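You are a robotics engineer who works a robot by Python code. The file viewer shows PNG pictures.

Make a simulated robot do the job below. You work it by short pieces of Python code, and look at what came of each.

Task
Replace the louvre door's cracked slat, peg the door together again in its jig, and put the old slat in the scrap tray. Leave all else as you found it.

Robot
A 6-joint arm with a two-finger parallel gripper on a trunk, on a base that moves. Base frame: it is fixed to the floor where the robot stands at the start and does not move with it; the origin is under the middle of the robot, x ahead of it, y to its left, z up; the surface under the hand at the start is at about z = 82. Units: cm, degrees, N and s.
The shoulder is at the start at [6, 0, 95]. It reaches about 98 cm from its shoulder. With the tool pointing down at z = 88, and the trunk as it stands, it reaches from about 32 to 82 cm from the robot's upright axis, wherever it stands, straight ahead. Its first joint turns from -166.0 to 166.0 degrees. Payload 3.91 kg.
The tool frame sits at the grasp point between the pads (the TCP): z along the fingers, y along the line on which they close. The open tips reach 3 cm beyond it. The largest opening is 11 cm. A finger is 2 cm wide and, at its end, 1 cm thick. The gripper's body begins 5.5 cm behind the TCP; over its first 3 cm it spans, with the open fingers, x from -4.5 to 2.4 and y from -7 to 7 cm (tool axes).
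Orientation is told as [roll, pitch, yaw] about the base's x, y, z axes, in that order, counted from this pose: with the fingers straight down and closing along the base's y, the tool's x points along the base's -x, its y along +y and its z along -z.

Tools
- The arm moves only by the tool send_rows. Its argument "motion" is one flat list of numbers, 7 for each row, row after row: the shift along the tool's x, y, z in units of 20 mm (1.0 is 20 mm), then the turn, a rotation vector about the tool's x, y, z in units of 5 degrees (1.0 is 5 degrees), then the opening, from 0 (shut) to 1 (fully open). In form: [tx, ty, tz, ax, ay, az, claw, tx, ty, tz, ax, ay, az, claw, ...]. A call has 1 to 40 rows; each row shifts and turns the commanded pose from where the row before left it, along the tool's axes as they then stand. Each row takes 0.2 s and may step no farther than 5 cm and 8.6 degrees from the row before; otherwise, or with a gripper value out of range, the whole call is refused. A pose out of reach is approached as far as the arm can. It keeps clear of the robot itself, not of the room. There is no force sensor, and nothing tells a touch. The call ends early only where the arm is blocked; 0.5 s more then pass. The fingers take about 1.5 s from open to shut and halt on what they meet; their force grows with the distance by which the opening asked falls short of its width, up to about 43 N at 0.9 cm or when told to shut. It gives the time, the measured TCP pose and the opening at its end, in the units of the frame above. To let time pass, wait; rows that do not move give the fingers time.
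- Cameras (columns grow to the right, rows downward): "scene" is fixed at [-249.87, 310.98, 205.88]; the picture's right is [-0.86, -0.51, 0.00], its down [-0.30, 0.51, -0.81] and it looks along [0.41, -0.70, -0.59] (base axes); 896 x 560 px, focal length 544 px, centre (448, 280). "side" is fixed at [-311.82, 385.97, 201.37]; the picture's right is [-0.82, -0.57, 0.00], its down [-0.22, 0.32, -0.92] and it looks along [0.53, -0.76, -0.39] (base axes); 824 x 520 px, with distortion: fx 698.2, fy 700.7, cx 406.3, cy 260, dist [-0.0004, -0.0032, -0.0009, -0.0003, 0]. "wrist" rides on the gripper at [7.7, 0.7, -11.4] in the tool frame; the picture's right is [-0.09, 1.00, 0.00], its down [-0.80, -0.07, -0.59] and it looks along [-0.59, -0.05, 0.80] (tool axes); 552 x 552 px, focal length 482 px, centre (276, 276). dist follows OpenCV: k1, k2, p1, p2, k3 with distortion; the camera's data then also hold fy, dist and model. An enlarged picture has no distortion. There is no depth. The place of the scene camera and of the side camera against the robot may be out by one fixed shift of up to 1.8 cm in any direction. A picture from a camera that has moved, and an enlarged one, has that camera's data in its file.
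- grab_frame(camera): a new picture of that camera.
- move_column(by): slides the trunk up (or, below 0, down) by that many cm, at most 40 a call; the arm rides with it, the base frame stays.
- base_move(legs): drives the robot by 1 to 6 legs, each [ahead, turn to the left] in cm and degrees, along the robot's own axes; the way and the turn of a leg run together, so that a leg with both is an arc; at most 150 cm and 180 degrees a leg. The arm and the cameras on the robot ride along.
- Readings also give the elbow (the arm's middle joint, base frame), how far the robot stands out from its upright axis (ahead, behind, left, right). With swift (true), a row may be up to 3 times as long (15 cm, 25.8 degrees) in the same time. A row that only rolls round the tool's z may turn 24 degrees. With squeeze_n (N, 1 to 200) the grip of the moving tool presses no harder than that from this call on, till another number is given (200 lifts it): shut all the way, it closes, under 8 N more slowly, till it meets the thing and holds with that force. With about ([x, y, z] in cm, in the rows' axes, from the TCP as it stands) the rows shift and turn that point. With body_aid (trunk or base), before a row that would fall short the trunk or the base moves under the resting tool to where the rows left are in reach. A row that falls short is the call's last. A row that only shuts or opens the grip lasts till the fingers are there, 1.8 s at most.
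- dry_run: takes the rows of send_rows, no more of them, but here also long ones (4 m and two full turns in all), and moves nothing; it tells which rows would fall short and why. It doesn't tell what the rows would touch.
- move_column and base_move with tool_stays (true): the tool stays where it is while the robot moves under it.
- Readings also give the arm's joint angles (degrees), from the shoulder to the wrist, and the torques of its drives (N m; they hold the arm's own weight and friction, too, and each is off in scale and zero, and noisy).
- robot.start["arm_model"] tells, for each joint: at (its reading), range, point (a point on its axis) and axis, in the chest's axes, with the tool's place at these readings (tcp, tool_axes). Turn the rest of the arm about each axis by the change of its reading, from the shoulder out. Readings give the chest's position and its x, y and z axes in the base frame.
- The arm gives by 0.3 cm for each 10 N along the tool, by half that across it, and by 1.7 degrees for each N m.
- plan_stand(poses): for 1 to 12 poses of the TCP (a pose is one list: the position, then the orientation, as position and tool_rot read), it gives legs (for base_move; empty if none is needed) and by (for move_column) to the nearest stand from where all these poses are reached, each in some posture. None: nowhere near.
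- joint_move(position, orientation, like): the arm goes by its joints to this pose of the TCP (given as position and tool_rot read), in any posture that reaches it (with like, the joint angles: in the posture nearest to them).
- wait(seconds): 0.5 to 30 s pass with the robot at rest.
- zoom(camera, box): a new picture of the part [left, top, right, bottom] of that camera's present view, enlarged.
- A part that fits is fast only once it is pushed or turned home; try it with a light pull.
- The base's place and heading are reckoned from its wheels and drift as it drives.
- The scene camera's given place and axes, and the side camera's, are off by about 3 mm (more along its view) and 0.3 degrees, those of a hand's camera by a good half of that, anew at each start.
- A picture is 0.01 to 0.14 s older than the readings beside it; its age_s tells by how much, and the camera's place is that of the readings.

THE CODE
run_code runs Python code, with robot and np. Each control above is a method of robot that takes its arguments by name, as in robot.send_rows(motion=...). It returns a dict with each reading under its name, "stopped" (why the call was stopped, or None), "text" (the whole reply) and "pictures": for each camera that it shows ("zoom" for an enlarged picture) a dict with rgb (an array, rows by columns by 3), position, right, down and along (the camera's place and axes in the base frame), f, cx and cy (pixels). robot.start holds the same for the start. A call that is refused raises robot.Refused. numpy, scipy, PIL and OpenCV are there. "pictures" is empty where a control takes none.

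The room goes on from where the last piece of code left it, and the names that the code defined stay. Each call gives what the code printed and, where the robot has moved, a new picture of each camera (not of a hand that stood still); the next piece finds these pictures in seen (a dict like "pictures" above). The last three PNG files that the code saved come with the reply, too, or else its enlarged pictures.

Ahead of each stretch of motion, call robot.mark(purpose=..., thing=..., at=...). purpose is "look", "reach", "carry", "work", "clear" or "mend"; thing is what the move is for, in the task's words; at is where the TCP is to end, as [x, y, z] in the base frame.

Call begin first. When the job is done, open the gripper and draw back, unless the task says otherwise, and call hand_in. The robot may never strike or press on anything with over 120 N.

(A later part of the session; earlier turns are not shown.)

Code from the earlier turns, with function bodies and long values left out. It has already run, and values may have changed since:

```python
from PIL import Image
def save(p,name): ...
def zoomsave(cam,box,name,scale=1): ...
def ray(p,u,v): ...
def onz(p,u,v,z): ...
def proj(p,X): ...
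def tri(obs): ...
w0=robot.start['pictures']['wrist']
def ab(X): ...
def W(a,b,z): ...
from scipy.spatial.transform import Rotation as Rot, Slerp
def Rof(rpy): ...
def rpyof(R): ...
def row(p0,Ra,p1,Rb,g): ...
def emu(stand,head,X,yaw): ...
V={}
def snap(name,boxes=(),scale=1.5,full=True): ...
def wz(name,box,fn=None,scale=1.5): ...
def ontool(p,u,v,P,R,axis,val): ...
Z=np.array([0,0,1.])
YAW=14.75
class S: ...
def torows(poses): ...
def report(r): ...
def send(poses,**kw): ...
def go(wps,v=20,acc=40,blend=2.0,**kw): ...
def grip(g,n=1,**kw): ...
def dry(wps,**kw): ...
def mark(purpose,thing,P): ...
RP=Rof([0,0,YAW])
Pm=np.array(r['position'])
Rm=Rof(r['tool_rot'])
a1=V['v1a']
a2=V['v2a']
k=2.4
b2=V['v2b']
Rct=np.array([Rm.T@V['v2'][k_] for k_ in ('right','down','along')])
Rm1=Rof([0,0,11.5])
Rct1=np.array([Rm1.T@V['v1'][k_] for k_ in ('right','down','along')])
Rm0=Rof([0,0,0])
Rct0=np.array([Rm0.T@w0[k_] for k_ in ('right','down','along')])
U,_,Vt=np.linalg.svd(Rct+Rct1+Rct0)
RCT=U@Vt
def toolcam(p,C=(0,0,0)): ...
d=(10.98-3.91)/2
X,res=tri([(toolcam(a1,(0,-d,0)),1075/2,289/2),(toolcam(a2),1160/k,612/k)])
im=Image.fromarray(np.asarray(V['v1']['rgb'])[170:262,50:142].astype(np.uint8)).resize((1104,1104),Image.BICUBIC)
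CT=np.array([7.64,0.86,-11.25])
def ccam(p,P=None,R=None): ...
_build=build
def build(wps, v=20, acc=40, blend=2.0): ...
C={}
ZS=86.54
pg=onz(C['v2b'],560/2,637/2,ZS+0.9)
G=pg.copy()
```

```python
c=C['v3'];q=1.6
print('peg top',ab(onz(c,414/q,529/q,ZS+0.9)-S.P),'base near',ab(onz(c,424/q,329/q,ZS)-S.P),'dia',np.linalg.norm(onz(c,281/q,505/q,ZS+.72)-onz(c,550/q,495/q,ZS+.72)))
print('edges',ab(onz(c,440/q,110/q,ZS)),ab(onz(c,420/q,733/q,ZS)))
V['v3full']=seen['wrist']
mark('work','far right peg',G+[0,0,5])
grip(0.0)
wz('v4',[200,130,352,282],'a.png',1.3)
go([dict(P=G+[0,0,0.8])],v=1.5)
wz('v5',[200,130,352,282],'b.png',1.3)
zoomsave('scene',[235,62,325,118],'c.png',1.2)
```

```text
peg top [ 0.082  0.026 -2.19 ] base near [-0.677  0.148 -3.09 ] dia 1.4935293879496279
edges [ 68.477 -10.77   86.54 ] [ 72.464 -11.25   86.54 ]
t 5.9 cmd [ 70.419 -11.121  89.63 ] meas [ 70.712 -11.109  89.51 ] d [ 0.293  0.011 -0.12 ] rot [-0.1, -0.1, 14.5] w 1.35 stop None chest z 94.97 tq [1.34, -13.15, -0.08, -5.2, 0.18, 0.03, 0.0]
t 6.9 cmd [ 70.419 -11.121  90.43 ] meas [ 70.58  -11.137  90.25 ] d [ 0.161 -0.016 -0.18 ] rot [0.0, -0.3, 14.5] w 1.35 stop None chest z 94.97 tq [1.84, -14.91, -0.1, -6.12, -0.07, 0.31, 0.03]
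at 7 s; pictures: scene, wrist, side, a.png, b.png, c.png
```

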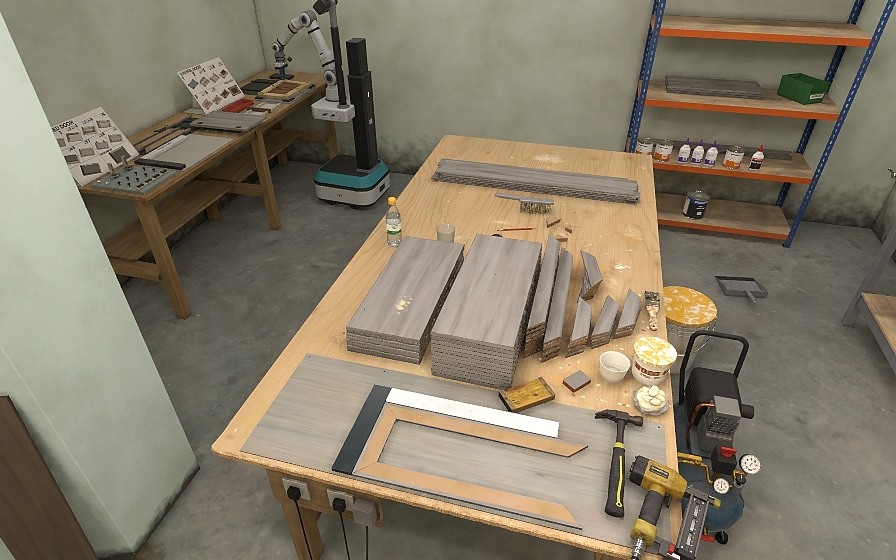

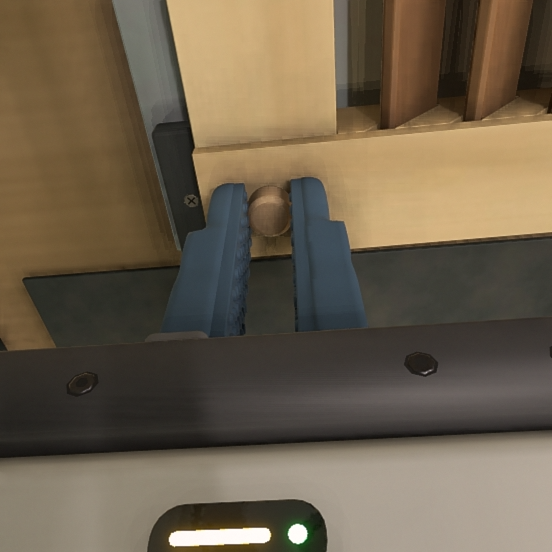

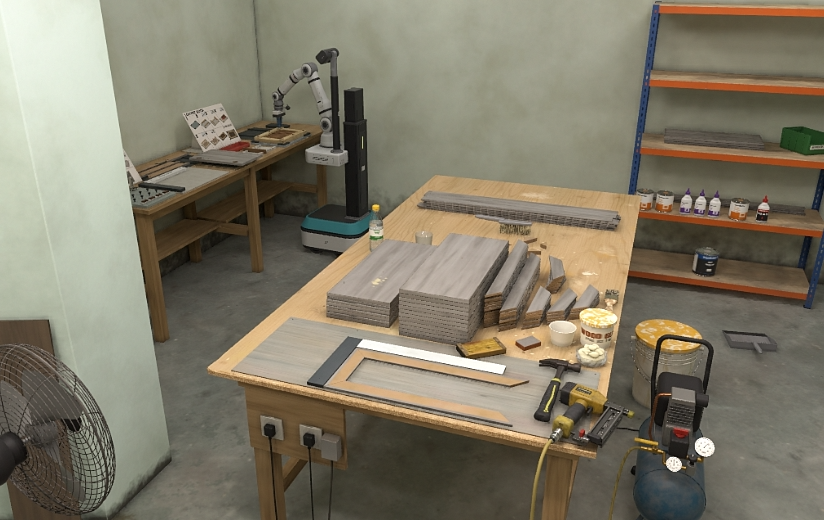

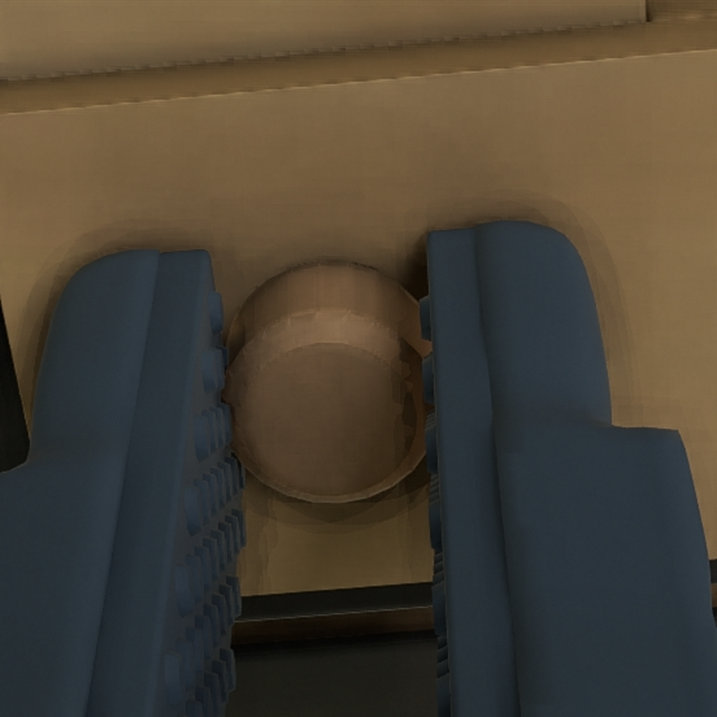

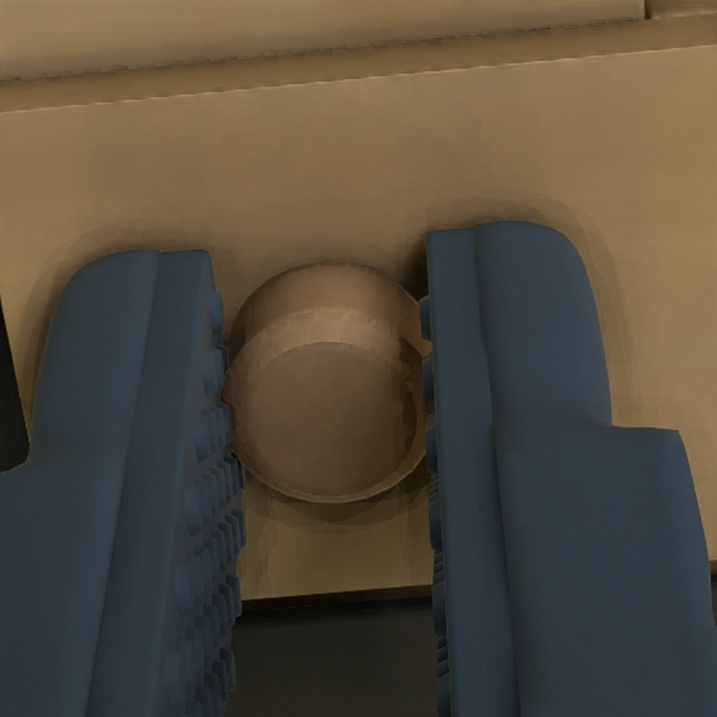

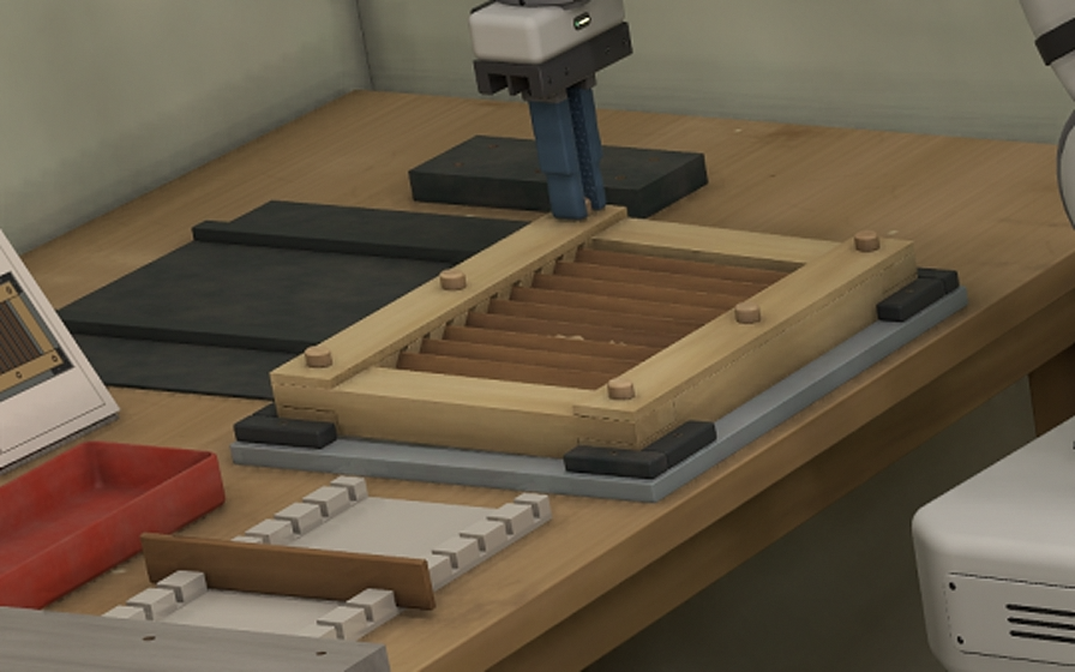

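```python
mark('mend','louvre door, back down in its jig',G+[0,0,0.22])
go([dict(P=G+[0,0,0.22])],v=1.5)
wz('v6',[200,130,352,282],'a.png',1.3)
mark('work','far right peg',G+[0,0,0.25])
go([dict(P=G+[0,0,0.25],R=Rof([0,0,YAW-15]))],v=12)
wz('v7',[200,130,352,282],'b.png',1.3)
```

```text
t 7.7 cmd [ 70.419 -11.121  89.85 ] meas [ 70.666 -11.242  89.81 ] d [ 0.247 -0.122 -0.04 ] rot [0.0, -0.2, 14.5] w 1.35 stop None chest z 94.98 tq [1.69, -13.42, -0.24, -5.19, 0.06, 0.33, -0.01]
t 8.9 cmd [ 70.419 -11.121  89.88 ] meas [ 70.699 -11.199  89.8  ] d [ 0.28  -0.078 -0.08 ] rot [-0.2, 0.0, 0.0] w 1.35 stop None chest z 94.97 tq [1.2, -13.64, 0.07, -5.61, 0.3, 0.2, 0.04]
at 9 s; pictures: scene, wrist, side, a.png, b.png
```

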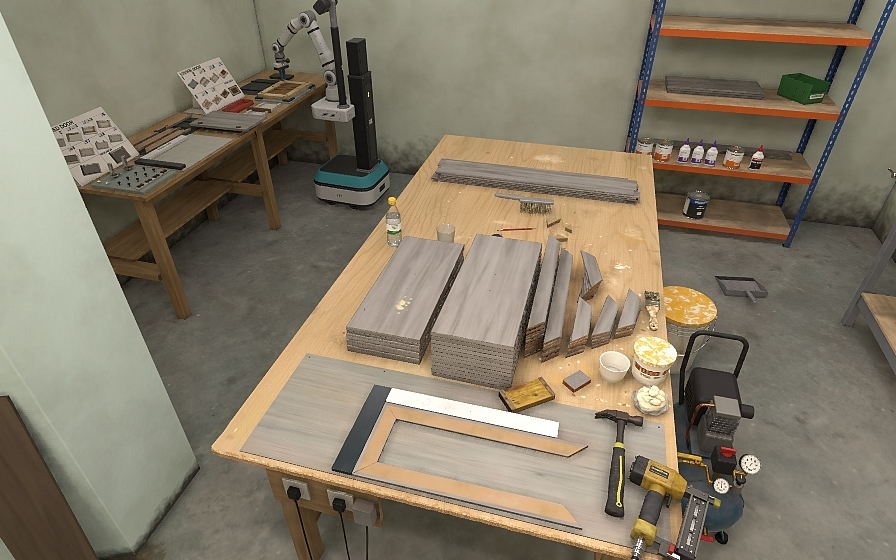

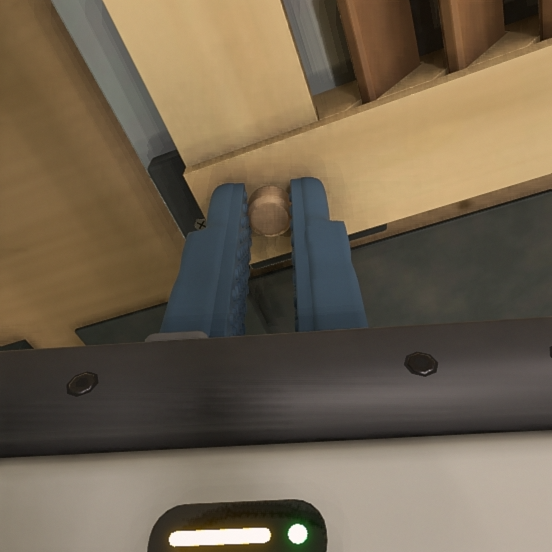

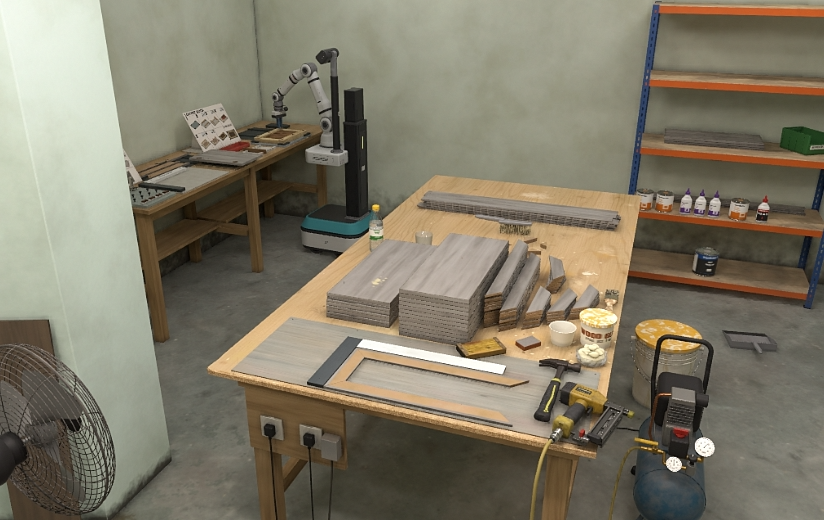

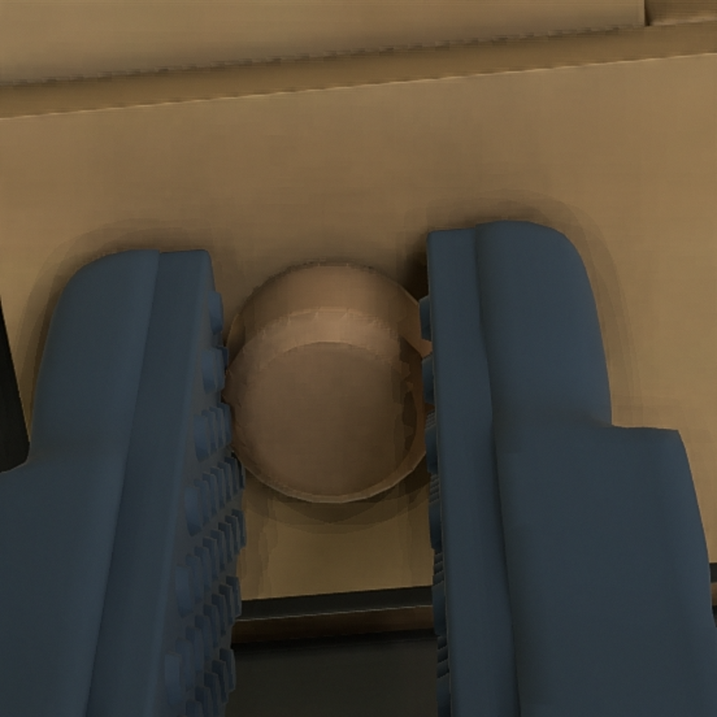

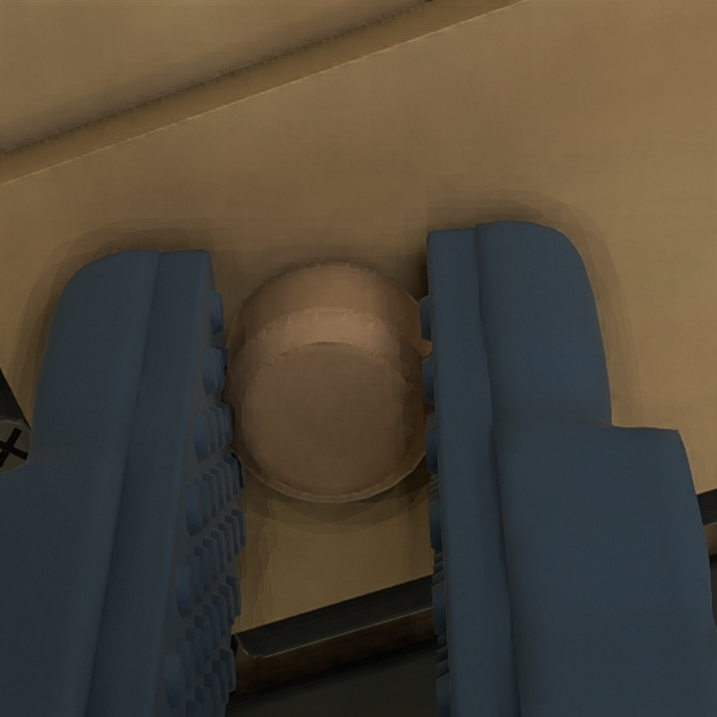

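```python
from scipy.ndimage import map_coordinates, gaussian_filter
def gray(p,s=0.8): return gaussian_filter(np.asarray(p['rgb']).astype(float).mean(2),s)
def edge(p,u0,v0,u1,v1,w=6,n=40,sign=0,G_=None):
    g=gray(p) if G_ is None else G_
    a_=np.array([u0,v0],float);b_=np.array([u1,v1],float);d=(b_-a_)/np.linalg.norm(b_-a_);nn=np.array([-d[1],d[0]])
    ts=np.linspace(0,1,n);o=np.arange(-w,w+.01,.25);pts=[]
    for t in ts:
        c=a_+(b_-a_)*t
        pr=0
        for e in (-1.5,0,1.5):
            xy=c+e*d+o[:,None]*nn;pr=pr+map_coordinates(g,[xy[:,1]-.5,xy[:,0]-.5],order=3,mode='nearest')
        gr=np.gradient(pr);gr=np.abs(gr) if sign==0 else gr*sign
        pts.append(c+o[np.argmax(gr)]*nn)
    pts=np.array(pts);m=np.ones(n,bool)
    for _ in range(4):
        c=pts[m].mean(0);dd=np.linalg.svd(pts[m]-c)[2][0];res=(pts-c)@np.array([-dd[1],dd[0]]);m=np.abs(res)<max(0.5,2*np.median(np.abs(res)))
    return c+dd*((a_-c)@dd),c+dd*((b_-c)@dd),float(np.std(res[m]))
def lineoff(c,e,z,P):
    X0=onz(c,*e[0],z)-P;X1=onz(c,*e[1],z)-P;d=X1-X0;d/=np.linalg.norm(d);n=np.array([d[1],-d[0],0])
    return float(X0@n),float(np.degrees(np.arctan2(d[1],d[0])))
q=1.3
for nm,near,far in (('v4',(20,112,700,52),(250,594,425,583)),('v5',(20,111,700,46),(250,598,425,586)),('v6',(20,116,700,56),(250,599,425,587)),('v7',(20,177,500,8),(255,625,420,580))):
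    c=ccam(V[nm],np.zeros(3),Rof([0,0,0]))
    e1=edge(V[nm],*(np.array(near)/q),sign=1,w=4);e2=edge(V[nm],*(np.array(far)/q),sign=-1,w=4)
    l1=lineoff(c,e1,-3.09,0);l2=lineoff(c,e2,-3.09,0)
    print(nm,np.round(l1,3),np.round(l2,3),'width',round(l2[0]-l1[0],3),'mid',round((l2[0]+l1[0])/2,3),e1[2],e2[2])
```

```text
v4 [-1.992 90.358] [ 1.987 90.299] width 3.979 mid -0.003 0.20557154955706927 0.1005248157137758
v5 [-2.013 90.552] [ 2.014 90.744] width 4.027 mid 0.001 0.1973200215249358 0.11503240281997913
v6 [-1.966 90.366] [ 2.021 90.399] width 3.987 mid 0.027 0.2185044249066546 0.1160561327597391
v7 [ -1.983 104.874] [  2.001 104.916] width 3.984 mid 0.009 0.10139591234288278 0.09269573864483693
at 9 s; pictures: none, as the robot has not moved
```

```python
def lever_pose(G,Rv,theta,xc=-0.06,gap=0.09,h=0.4,sgn=1,press=0.04,E=0.95):
    # lean so that the tips' edge on the side sgn*x goes down; the grip point stays on the peg's axis
    Cc=np.array([xc,0,3+gap-h]); Cw=G+Rv@Cc
    Rt=Rv@Rot.from_euler('y',-sgn*theta,degrees=True).as_matrix()
    Ew=Rt@(np.array([sgn*E,0,3.0])-Cc)
    rise=max(0,-Ew[2]-h)
    return Cw+Z*(rise-press*min(1,theta/6))-Rt@Cc,Rt,rise
Rv=S.R.copy()
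for t_ in (0,5,10,15,20):
    P_,R_,ri=lever_pose(G,Rv,t_);print(t_,ab(P_),rpyof(R_),ri,(P_+R_@CT)[2])
mark('work','far right peg',lever_pose(G,Rv,16)[0])
ps=[(*lever_pose(G,Rv,t_)[:2],0.0) for t_ in (1.5,4,7,10,13,15,16)]
send(ps)
wz('v8',[200,130,352,282],'a.png',1.3)
zoomsave('scene',[255,62,305,93],'b.png',1.2)
```

```text
0 [ 70.419 -11.121  89.63 ] [ 0.    0.   -0.25] 0 100.88000000000001
5 [ 70.193 -11.06   89.581] [ 0.   -5.   -0.25] 0 100.12252153890864
10 [ 69.969 -11.     89.619] [ -0.   -10.    -0.25] 0.08067506287738418 99.37180417183221
15 [ 69.748 -10.941  89.644] [ -0.   -15.    -0.25] 0.16084424170315714 98.53294361288336
20 [ 69.534 -10.884  89.644] [  0.   -20.    -0.25] 0.2367450572025569 97.60250508735048
t 10.7 cmd [ 69.705 -10.929  89.646] meas [ 69.753 -10.94   89.64 ] d [ 0.048 -0.01  -0.006] rot [0.3, -16.0, -0.1] w 1.31 stop None chest z 94.98 tq [1.17, -10.65, -0.07, -4.98, 0.16, 0.05, 0.05]
at 11 s; pictures: scene, wrist, side, a.png, b.png
```

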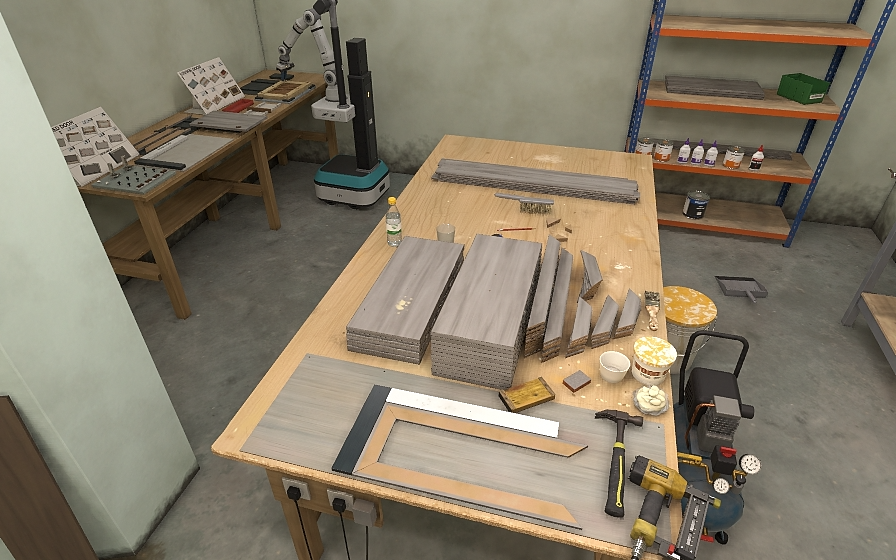

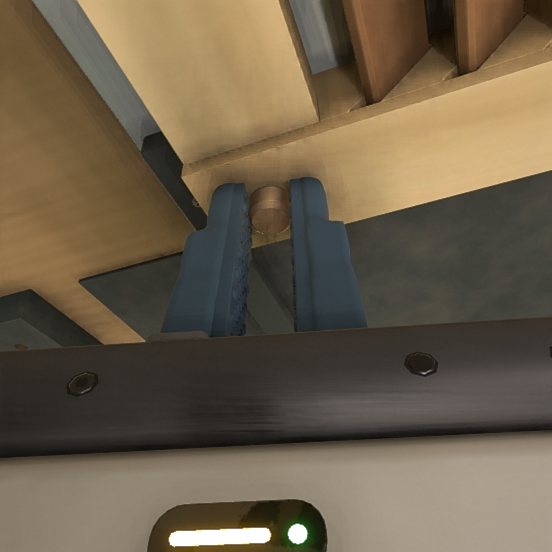

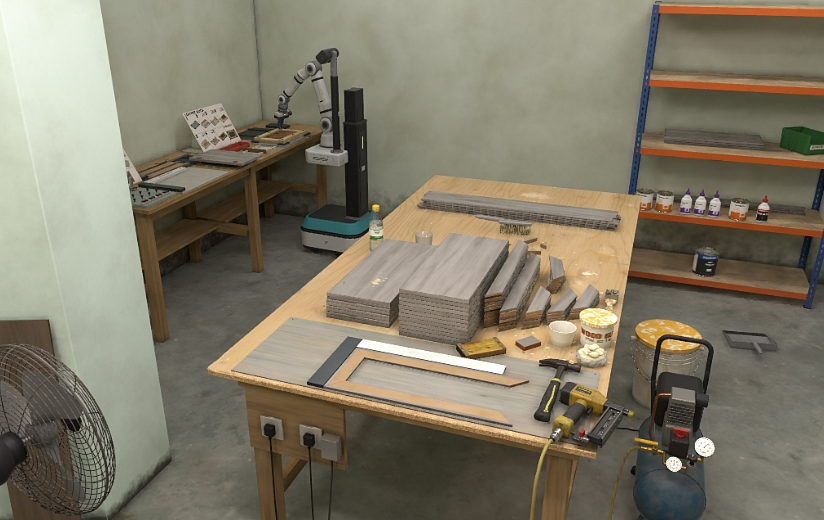

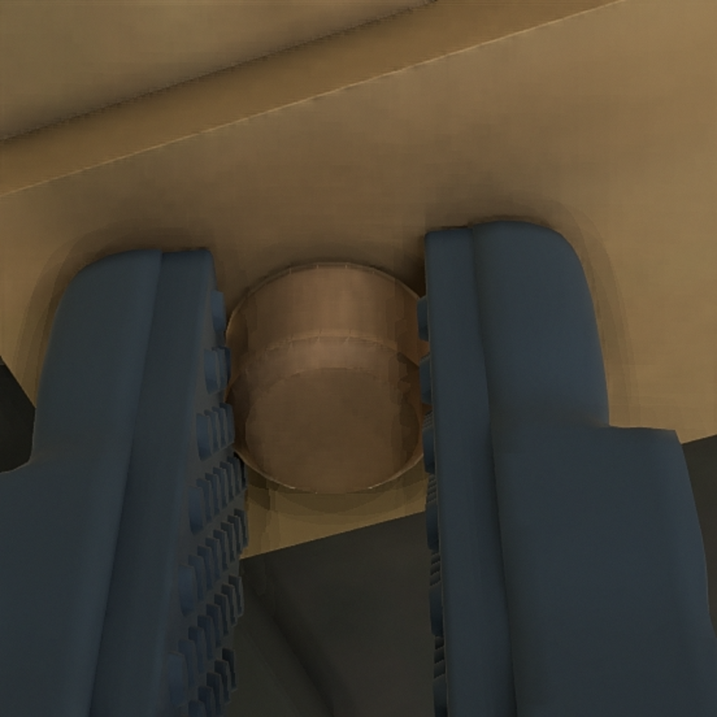

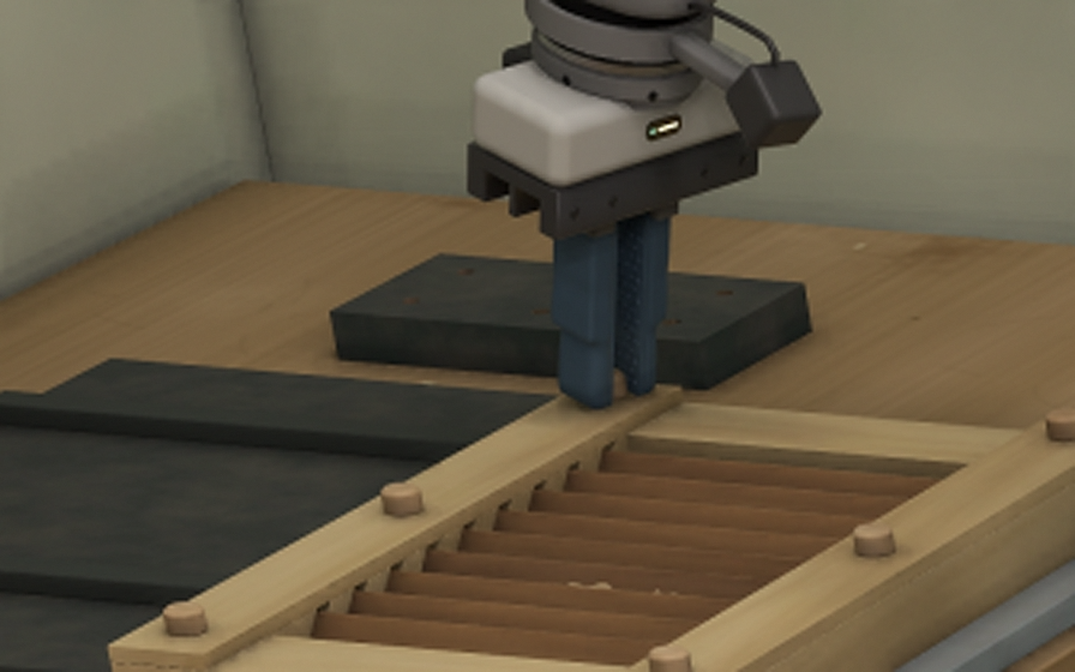

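```python
wz('v8b',[226,165,318,257],'a.png',2)
wz('v8c',[160,100,344,284],None)
Rm8=Rof(S.last['tool_rot'])
c=ccam(V['v8'],S.P,Rm8);q=1.3
e1=edge(V['v8'],*(np.array((20,186,600,5))/q),sign=1,w=4);e2=edge(V['v8'],*(np.array((255,554,420,515))/q),sign=-1,w=4)
for z in (86.44,86.54,86.64):
    l1=lineoff(c,e1,z,0);l2=lineoff(c,e2,z,0);print(z,l1,l2,l2[0]-l1[0],(l1[0]+l2[0])/2)
for z in (87.44,87.54,87.64): print(z,ab(onz(c,331/q,428/q,z)),ab(onz(c,320/q,263/q,z-0.9)),ab(onz(c,325/q,331/q,z-0.18)),ab(onz(c,333/q,492/q,z-0.18)))
```

```text
86.44 (68.52619932551113, 104.85970383753885) (72.552332461761, 104.90659702592801) 4.026133136249868 70.53926589363607
86.54 (68.45296995776802, 104.85970383753906) (72.4452692475889, 104.90659702592794) 3.9922992898208776 70.44911960267845
86.64 (68.37974059002492, 104.85970383753906) (72.3382060334167, 104.90659702592843) 3.9584654433917734 70.3589733117208
87.44 [ 70.465 -11.137  87.44 ] [ 69.801 -10.952  86.54 ] [ 69.763 -10.917  87.26 ] [ 71.263 -11.411  87.26 ]
87.54 [ 70.368 -11.104  87.54 ] [ 69.716 -10.923  86.64 ] [ 69.673 -10.886  87.36 ] [ 71.16  -11.375  87.36 ]
87.64 [ 70.27 -11.07  87.64] [ 69.632 -10.893  86.74 ] [ 69.584 -10.855  87.46 ] [ 71.056 -11.34   87.46 ]
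at 11 s; pictures: a.png
```

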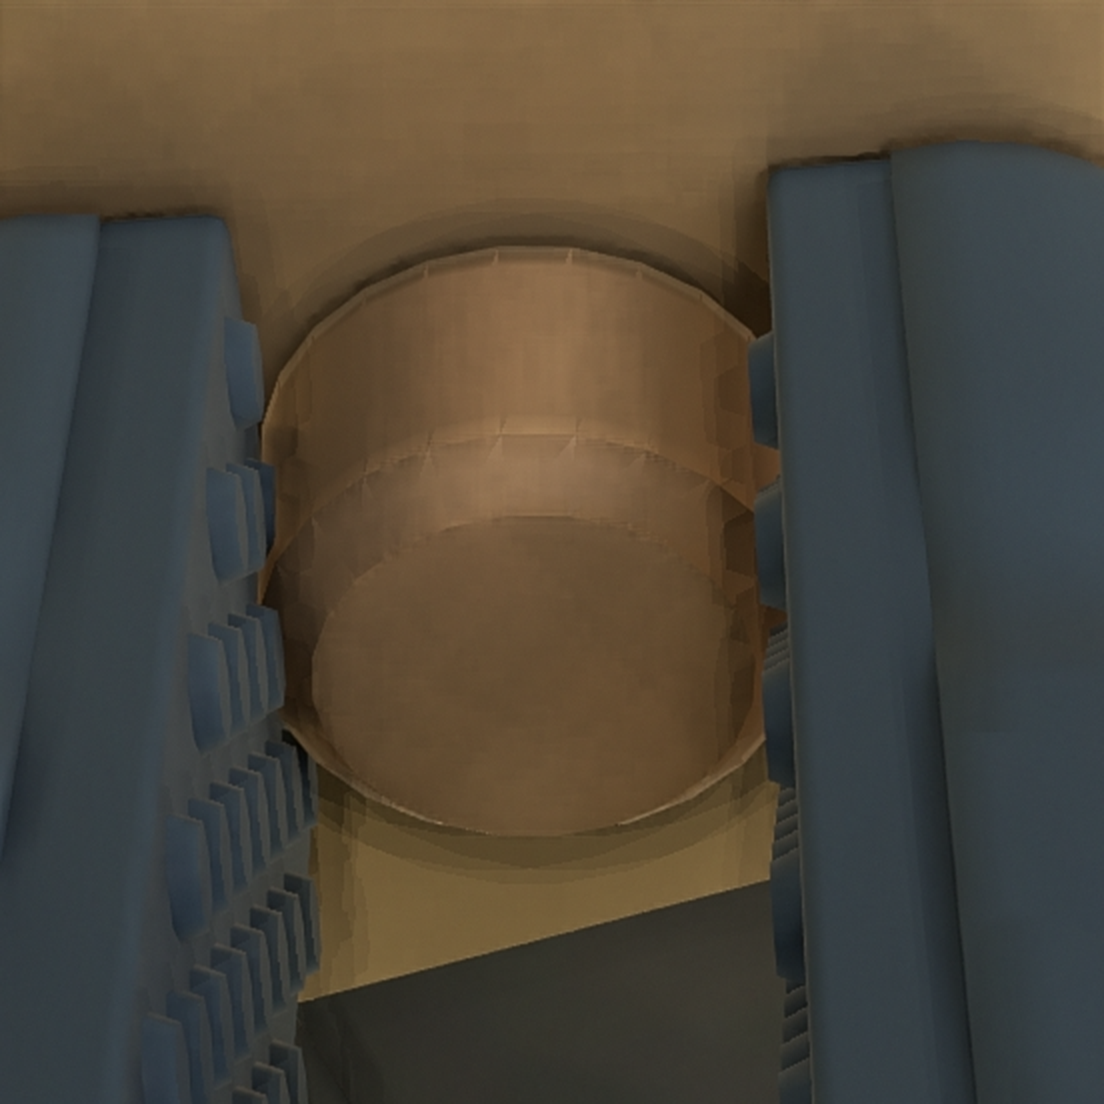

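```python
mark('work','far right peg',S.P+[0,0,0.4])
go([dict(P=S.P+[0,0,0.4])],v=1.5)
wz('v9',[200,130,352,282],'a.png',1.3)
c=ccam(V['v9'],S.P,Rof(S.last['tool_rot']));q=1.3
e1=edge(V['v9'],*(np.array((20,166,560,5))/q),sign=1,w=28);e2=edge(V['v9'],*(np.array((255,534,420,495))/q),sign=-1,w=22)
for z in (86.54,86.94):
    l1=lineoff(c,e1,z,0);l2=lineoff(c,e2,z,0);print(z,l1,l2,l2[0]-l1[0],(l1[0]+l2[0])/2)
```

```text
t 11.3 cmd [ 69.705 -10.929  90.046] meas [ 69.768 -10.923  89.9  ] d [ 0.063  0.006 -0.146] rot [0.3, -16.0, -0.1] w 1.3 stop None chest z 94.97 tq [1.34, -12.46, 0.04, -6.29, 0.17, -0.4, -0.01]
86.54 (68.65876036924828, 105.07961424628525) (72.77950671300472, 105.16693259322281) 4.120746343756437 70.7191335411265
86.94 (68.36772685081036, 105.07961424628544) (72.35317488359998, 105.16693259322278) 3.98544803278962 70.36045086720517
at 11 s; pictures: scene, wrist, side, a.png
```

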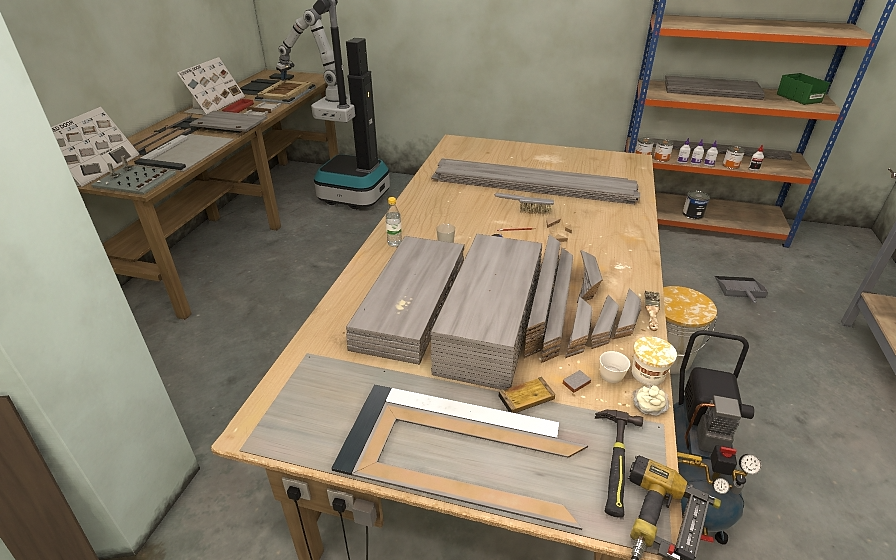

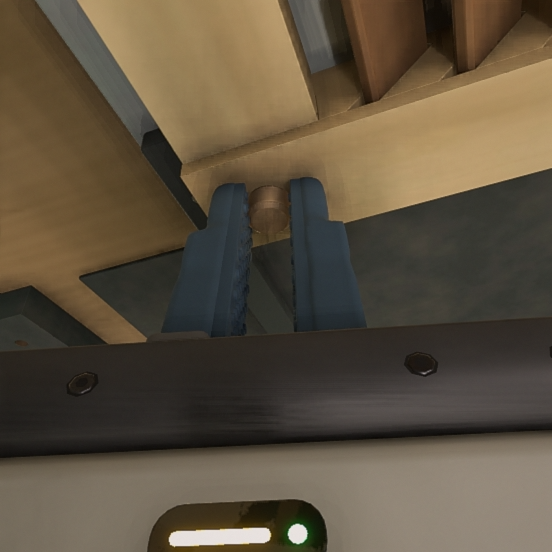

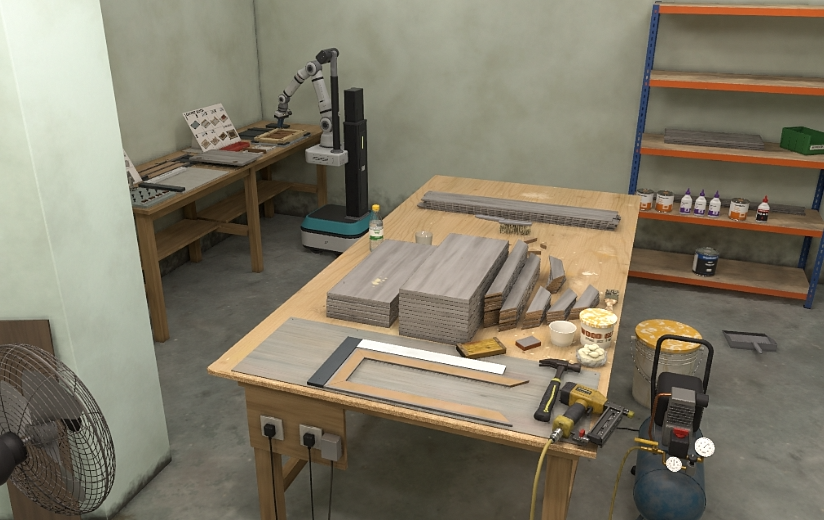

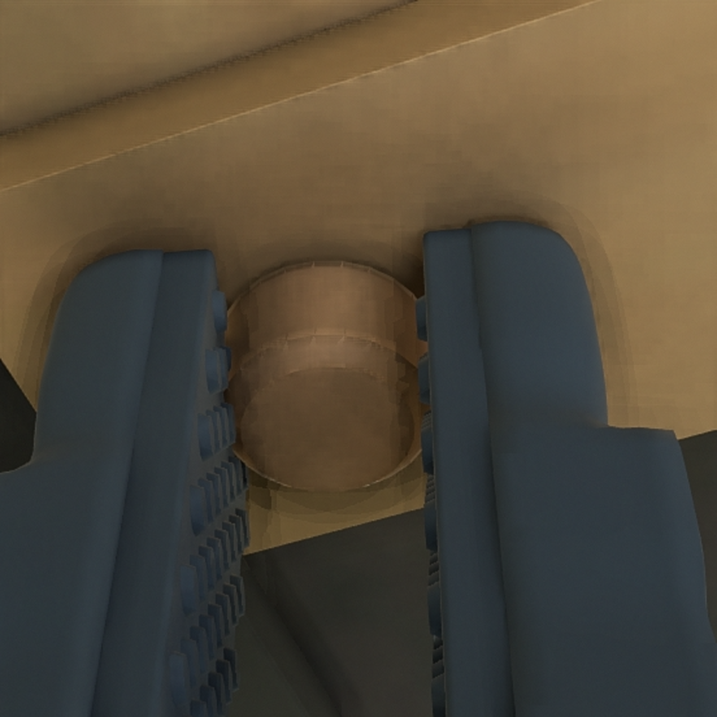

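```python
mark('mend','far right peg, new upright grip',G)
go([dict(P=S.P-[0,0,0.33])],v=1.5)
grip(0.22)
go([dict(P=G+[0,0,0.12],R=Rof([0,-8,7])),dict(P=G,R=RP)],v=12,blend=2)
wz('v10',[200,130,352,282],'a.png',1.6)
wz('v10b',[226,165,318,257],'b.png',2)
```

```text
t 12.0 cmd [ 69.705 -10.929  89.716] meas [ 69.885 -10.912  89.59 ] d [ 0.18   0.017 -0.126] rot [0.3, -16.0, -0.1] w 1.25 stop None chest z 94.98 tq [1.16, -10.5, -0.06, -4.91, 0.21, -0.36, 0.03]
t 12.8 cmd [ 69.705 -10.929  89.716] meas [ 69.907 -10.908  89.59 ] d [ 0.202  0.022 -0.126] rot [0.2, -16.2, 0.0] w 2.41 stop None chest z 94.97 tq [1.23, -11.07, -0.03, -4.6, 0.19, -0.23, 0.02]
t 14.7 cmd [ 70.419 -11.121  89.63 ] meas [ 70.596 -11.079  89.65 ] d [0.177 0.042 0.02 ] rot [-0.1, 0.1, 14.9] w 2.41 stop None chest z 94.97 tq [1.18, -13.13, -0.12, -5.22, 0.13, 0.19, 0.08]
at 15 s; pictures: scene, wrist, side, a.png, b.png
```

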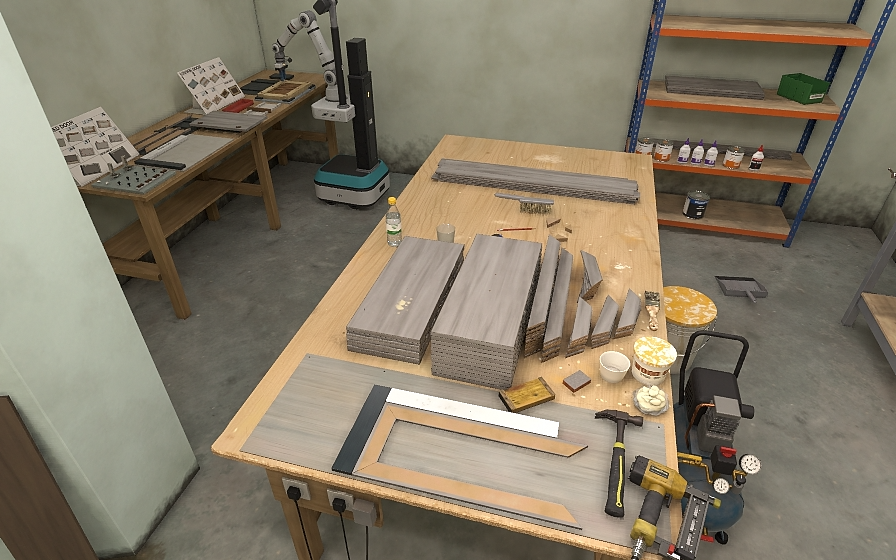

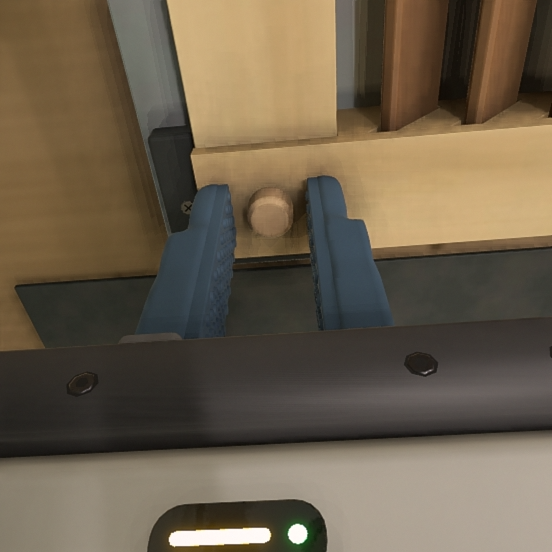

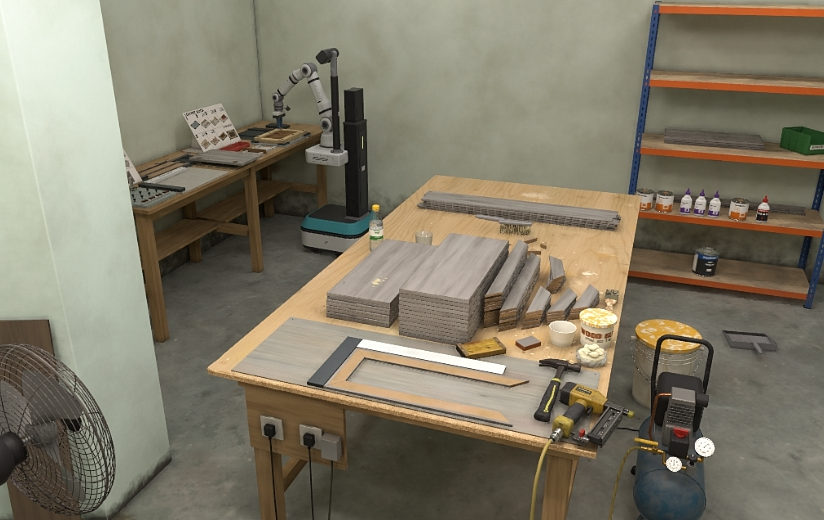

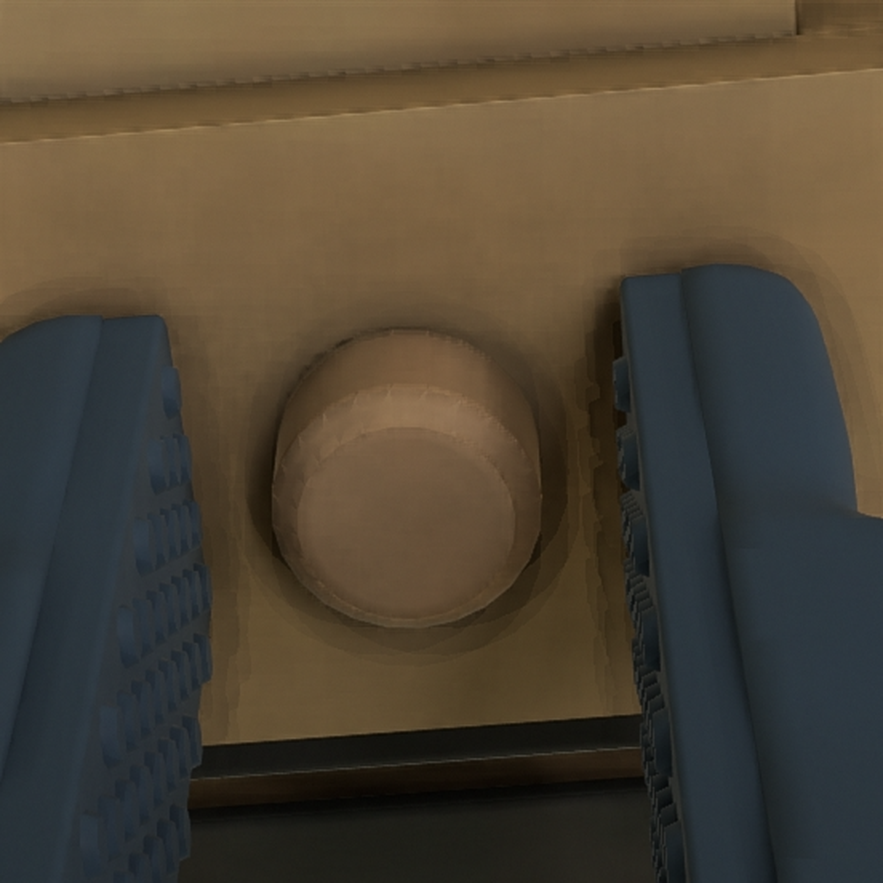

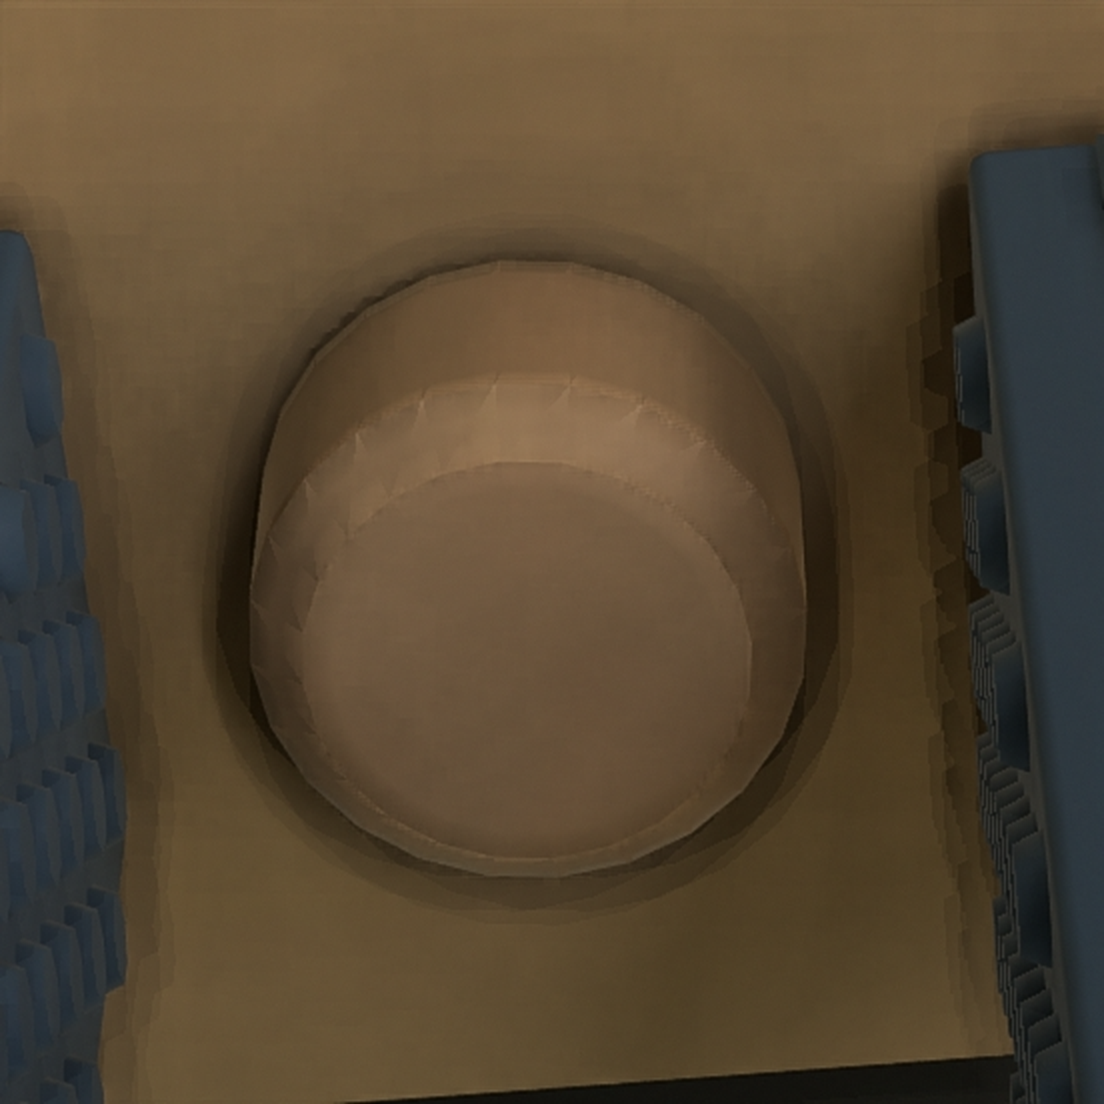

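```python
def stripinfo(p,zrel,near,far,q,w=(25,22)):
    c=ccam(p,np.zeros(3),Rof([0,0,0]))
    e1=edge(p,*(np.array(near)/q),sign=1,w=w[0]);e2=edge(p,*(np.array(far)/q),sign=-1,w=w[1])
    l1=lineoff(c,e1,zrel,0);l2=lineoff(c,e2,zrel,0)
    print(np.round(l1,3),np.round(l2,3),'width',round(l2[0]-l1[0],3),'mid',round((l2[0]+l1[0])/2,3))
mark('work','far right peg',G+[0,0,0.5])
grip(0.0)
go([dict(P=G+[0,0,0.5])],v=1.5)
wz('v11',[200,130,352,282],'a.png',1.3)
stripinfo(V['v11'],-3.09,(20,105,700,45),(250,585,425,574),1.3,(14,14))
```

```text
t 15.5 cmd [ 70.419 -11.121  89.63 ] meas [ 70.583 -11.086  89.62 ] d [ 0.165  0.035 -0.01 ] rot [0.0, -0.1, 14.9] w 1.34 stop None chest z 94.98 tq [1.82, -13.23, 0.0, -4.28, 0.05, 0.45, 0.02]
t 16.2 cmd [ 70.419 -11.121  90.13 ] meas [ 70.506 -11.066  89.94 ] d [ 0.087  0.055 -0.19 ] rot [0.0, 0.1, 14.9] w 1.34 stop None chest z 94.97 tq [1.31, -14.99, -0.01, -6.27, 0.16, 0.0, -0.02]
[-2.012 90.142] [ 2.012 90.278] width 4.024 mid 0.0
at 16 s; pictures: scene, wrist, side, a.png
```

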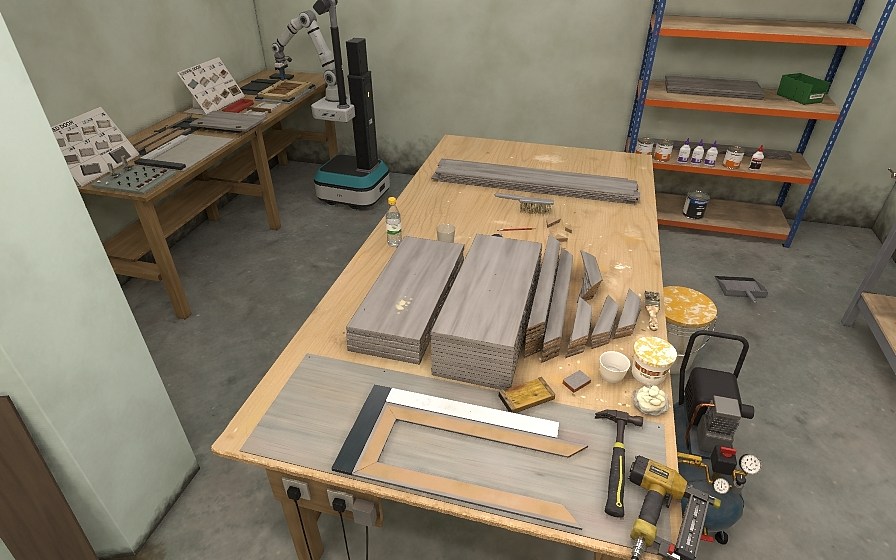

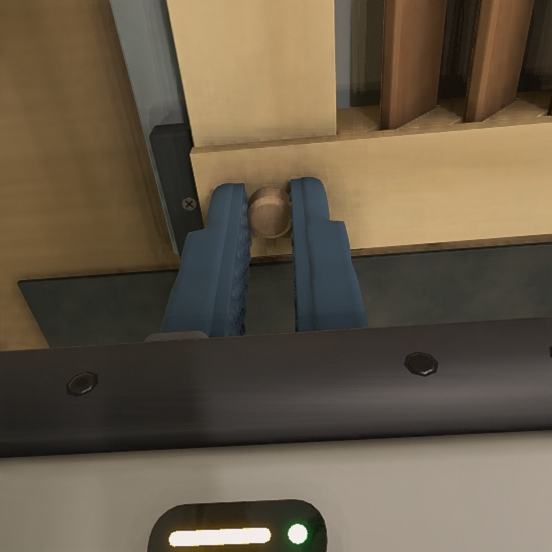

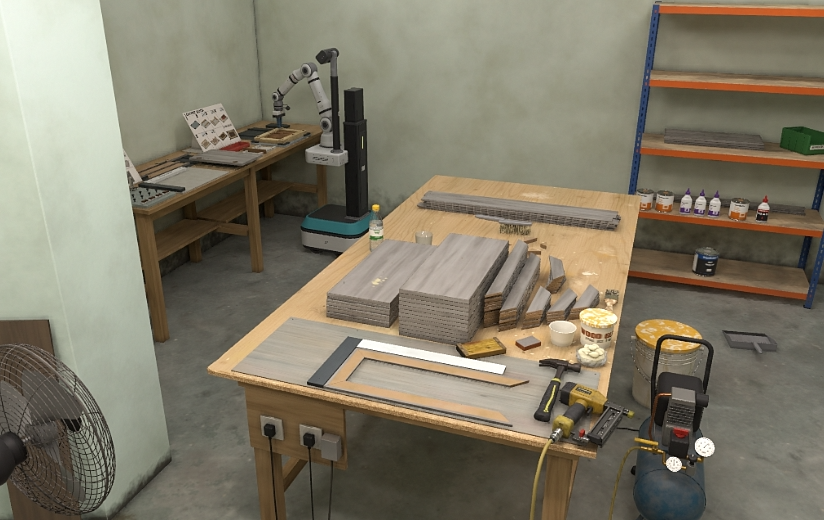

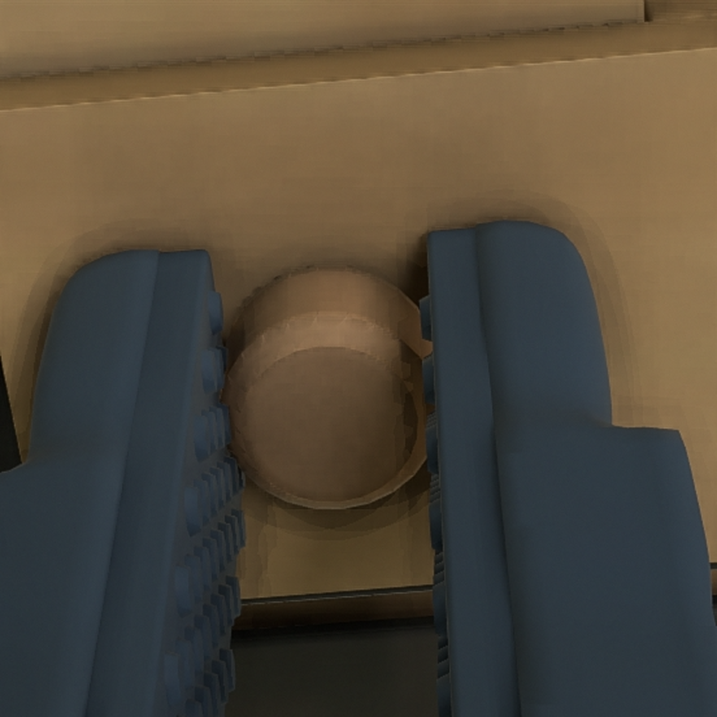

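```python
def twist_poses(Pax,z0,z1,y0,y1,n,off,g=0.0):
    out=[]
    for t in np.linspace(0,1,n+1)[1:]:
        R_=Rof([0,0,y0+(y1-y0)*t]);P_=Pax-R_@off;P_[2]=z0+(z1-z0)*t;out.append((P_,R_,g))
    return out
off=np.array([-0.06,0.0,0]);Pax=S.P+S.R@off
mark('work','far right peg',S.P)
send(twist_poses(Pax,S.P[2],S.P[2],YAW,YAW-65,8,off))
wz('v12',[184,120,368,304],'a.png',1.6)
```

```text
t 18.3 cmd [ 70.454 -11.066  90.13 ] meas [ 70.797 -11.101  89.94 ] d [ 0.343 -0.034 -0.19 ] rot [-0.2, 0.1, -50.4] w 1.34 stop None chest z 94.98 tq [1.28, -14.26, 0.05, -5.88, 0.46, -0.23, -0.04]
at 18 s; pictures: scene, wrist, side, a.png
```

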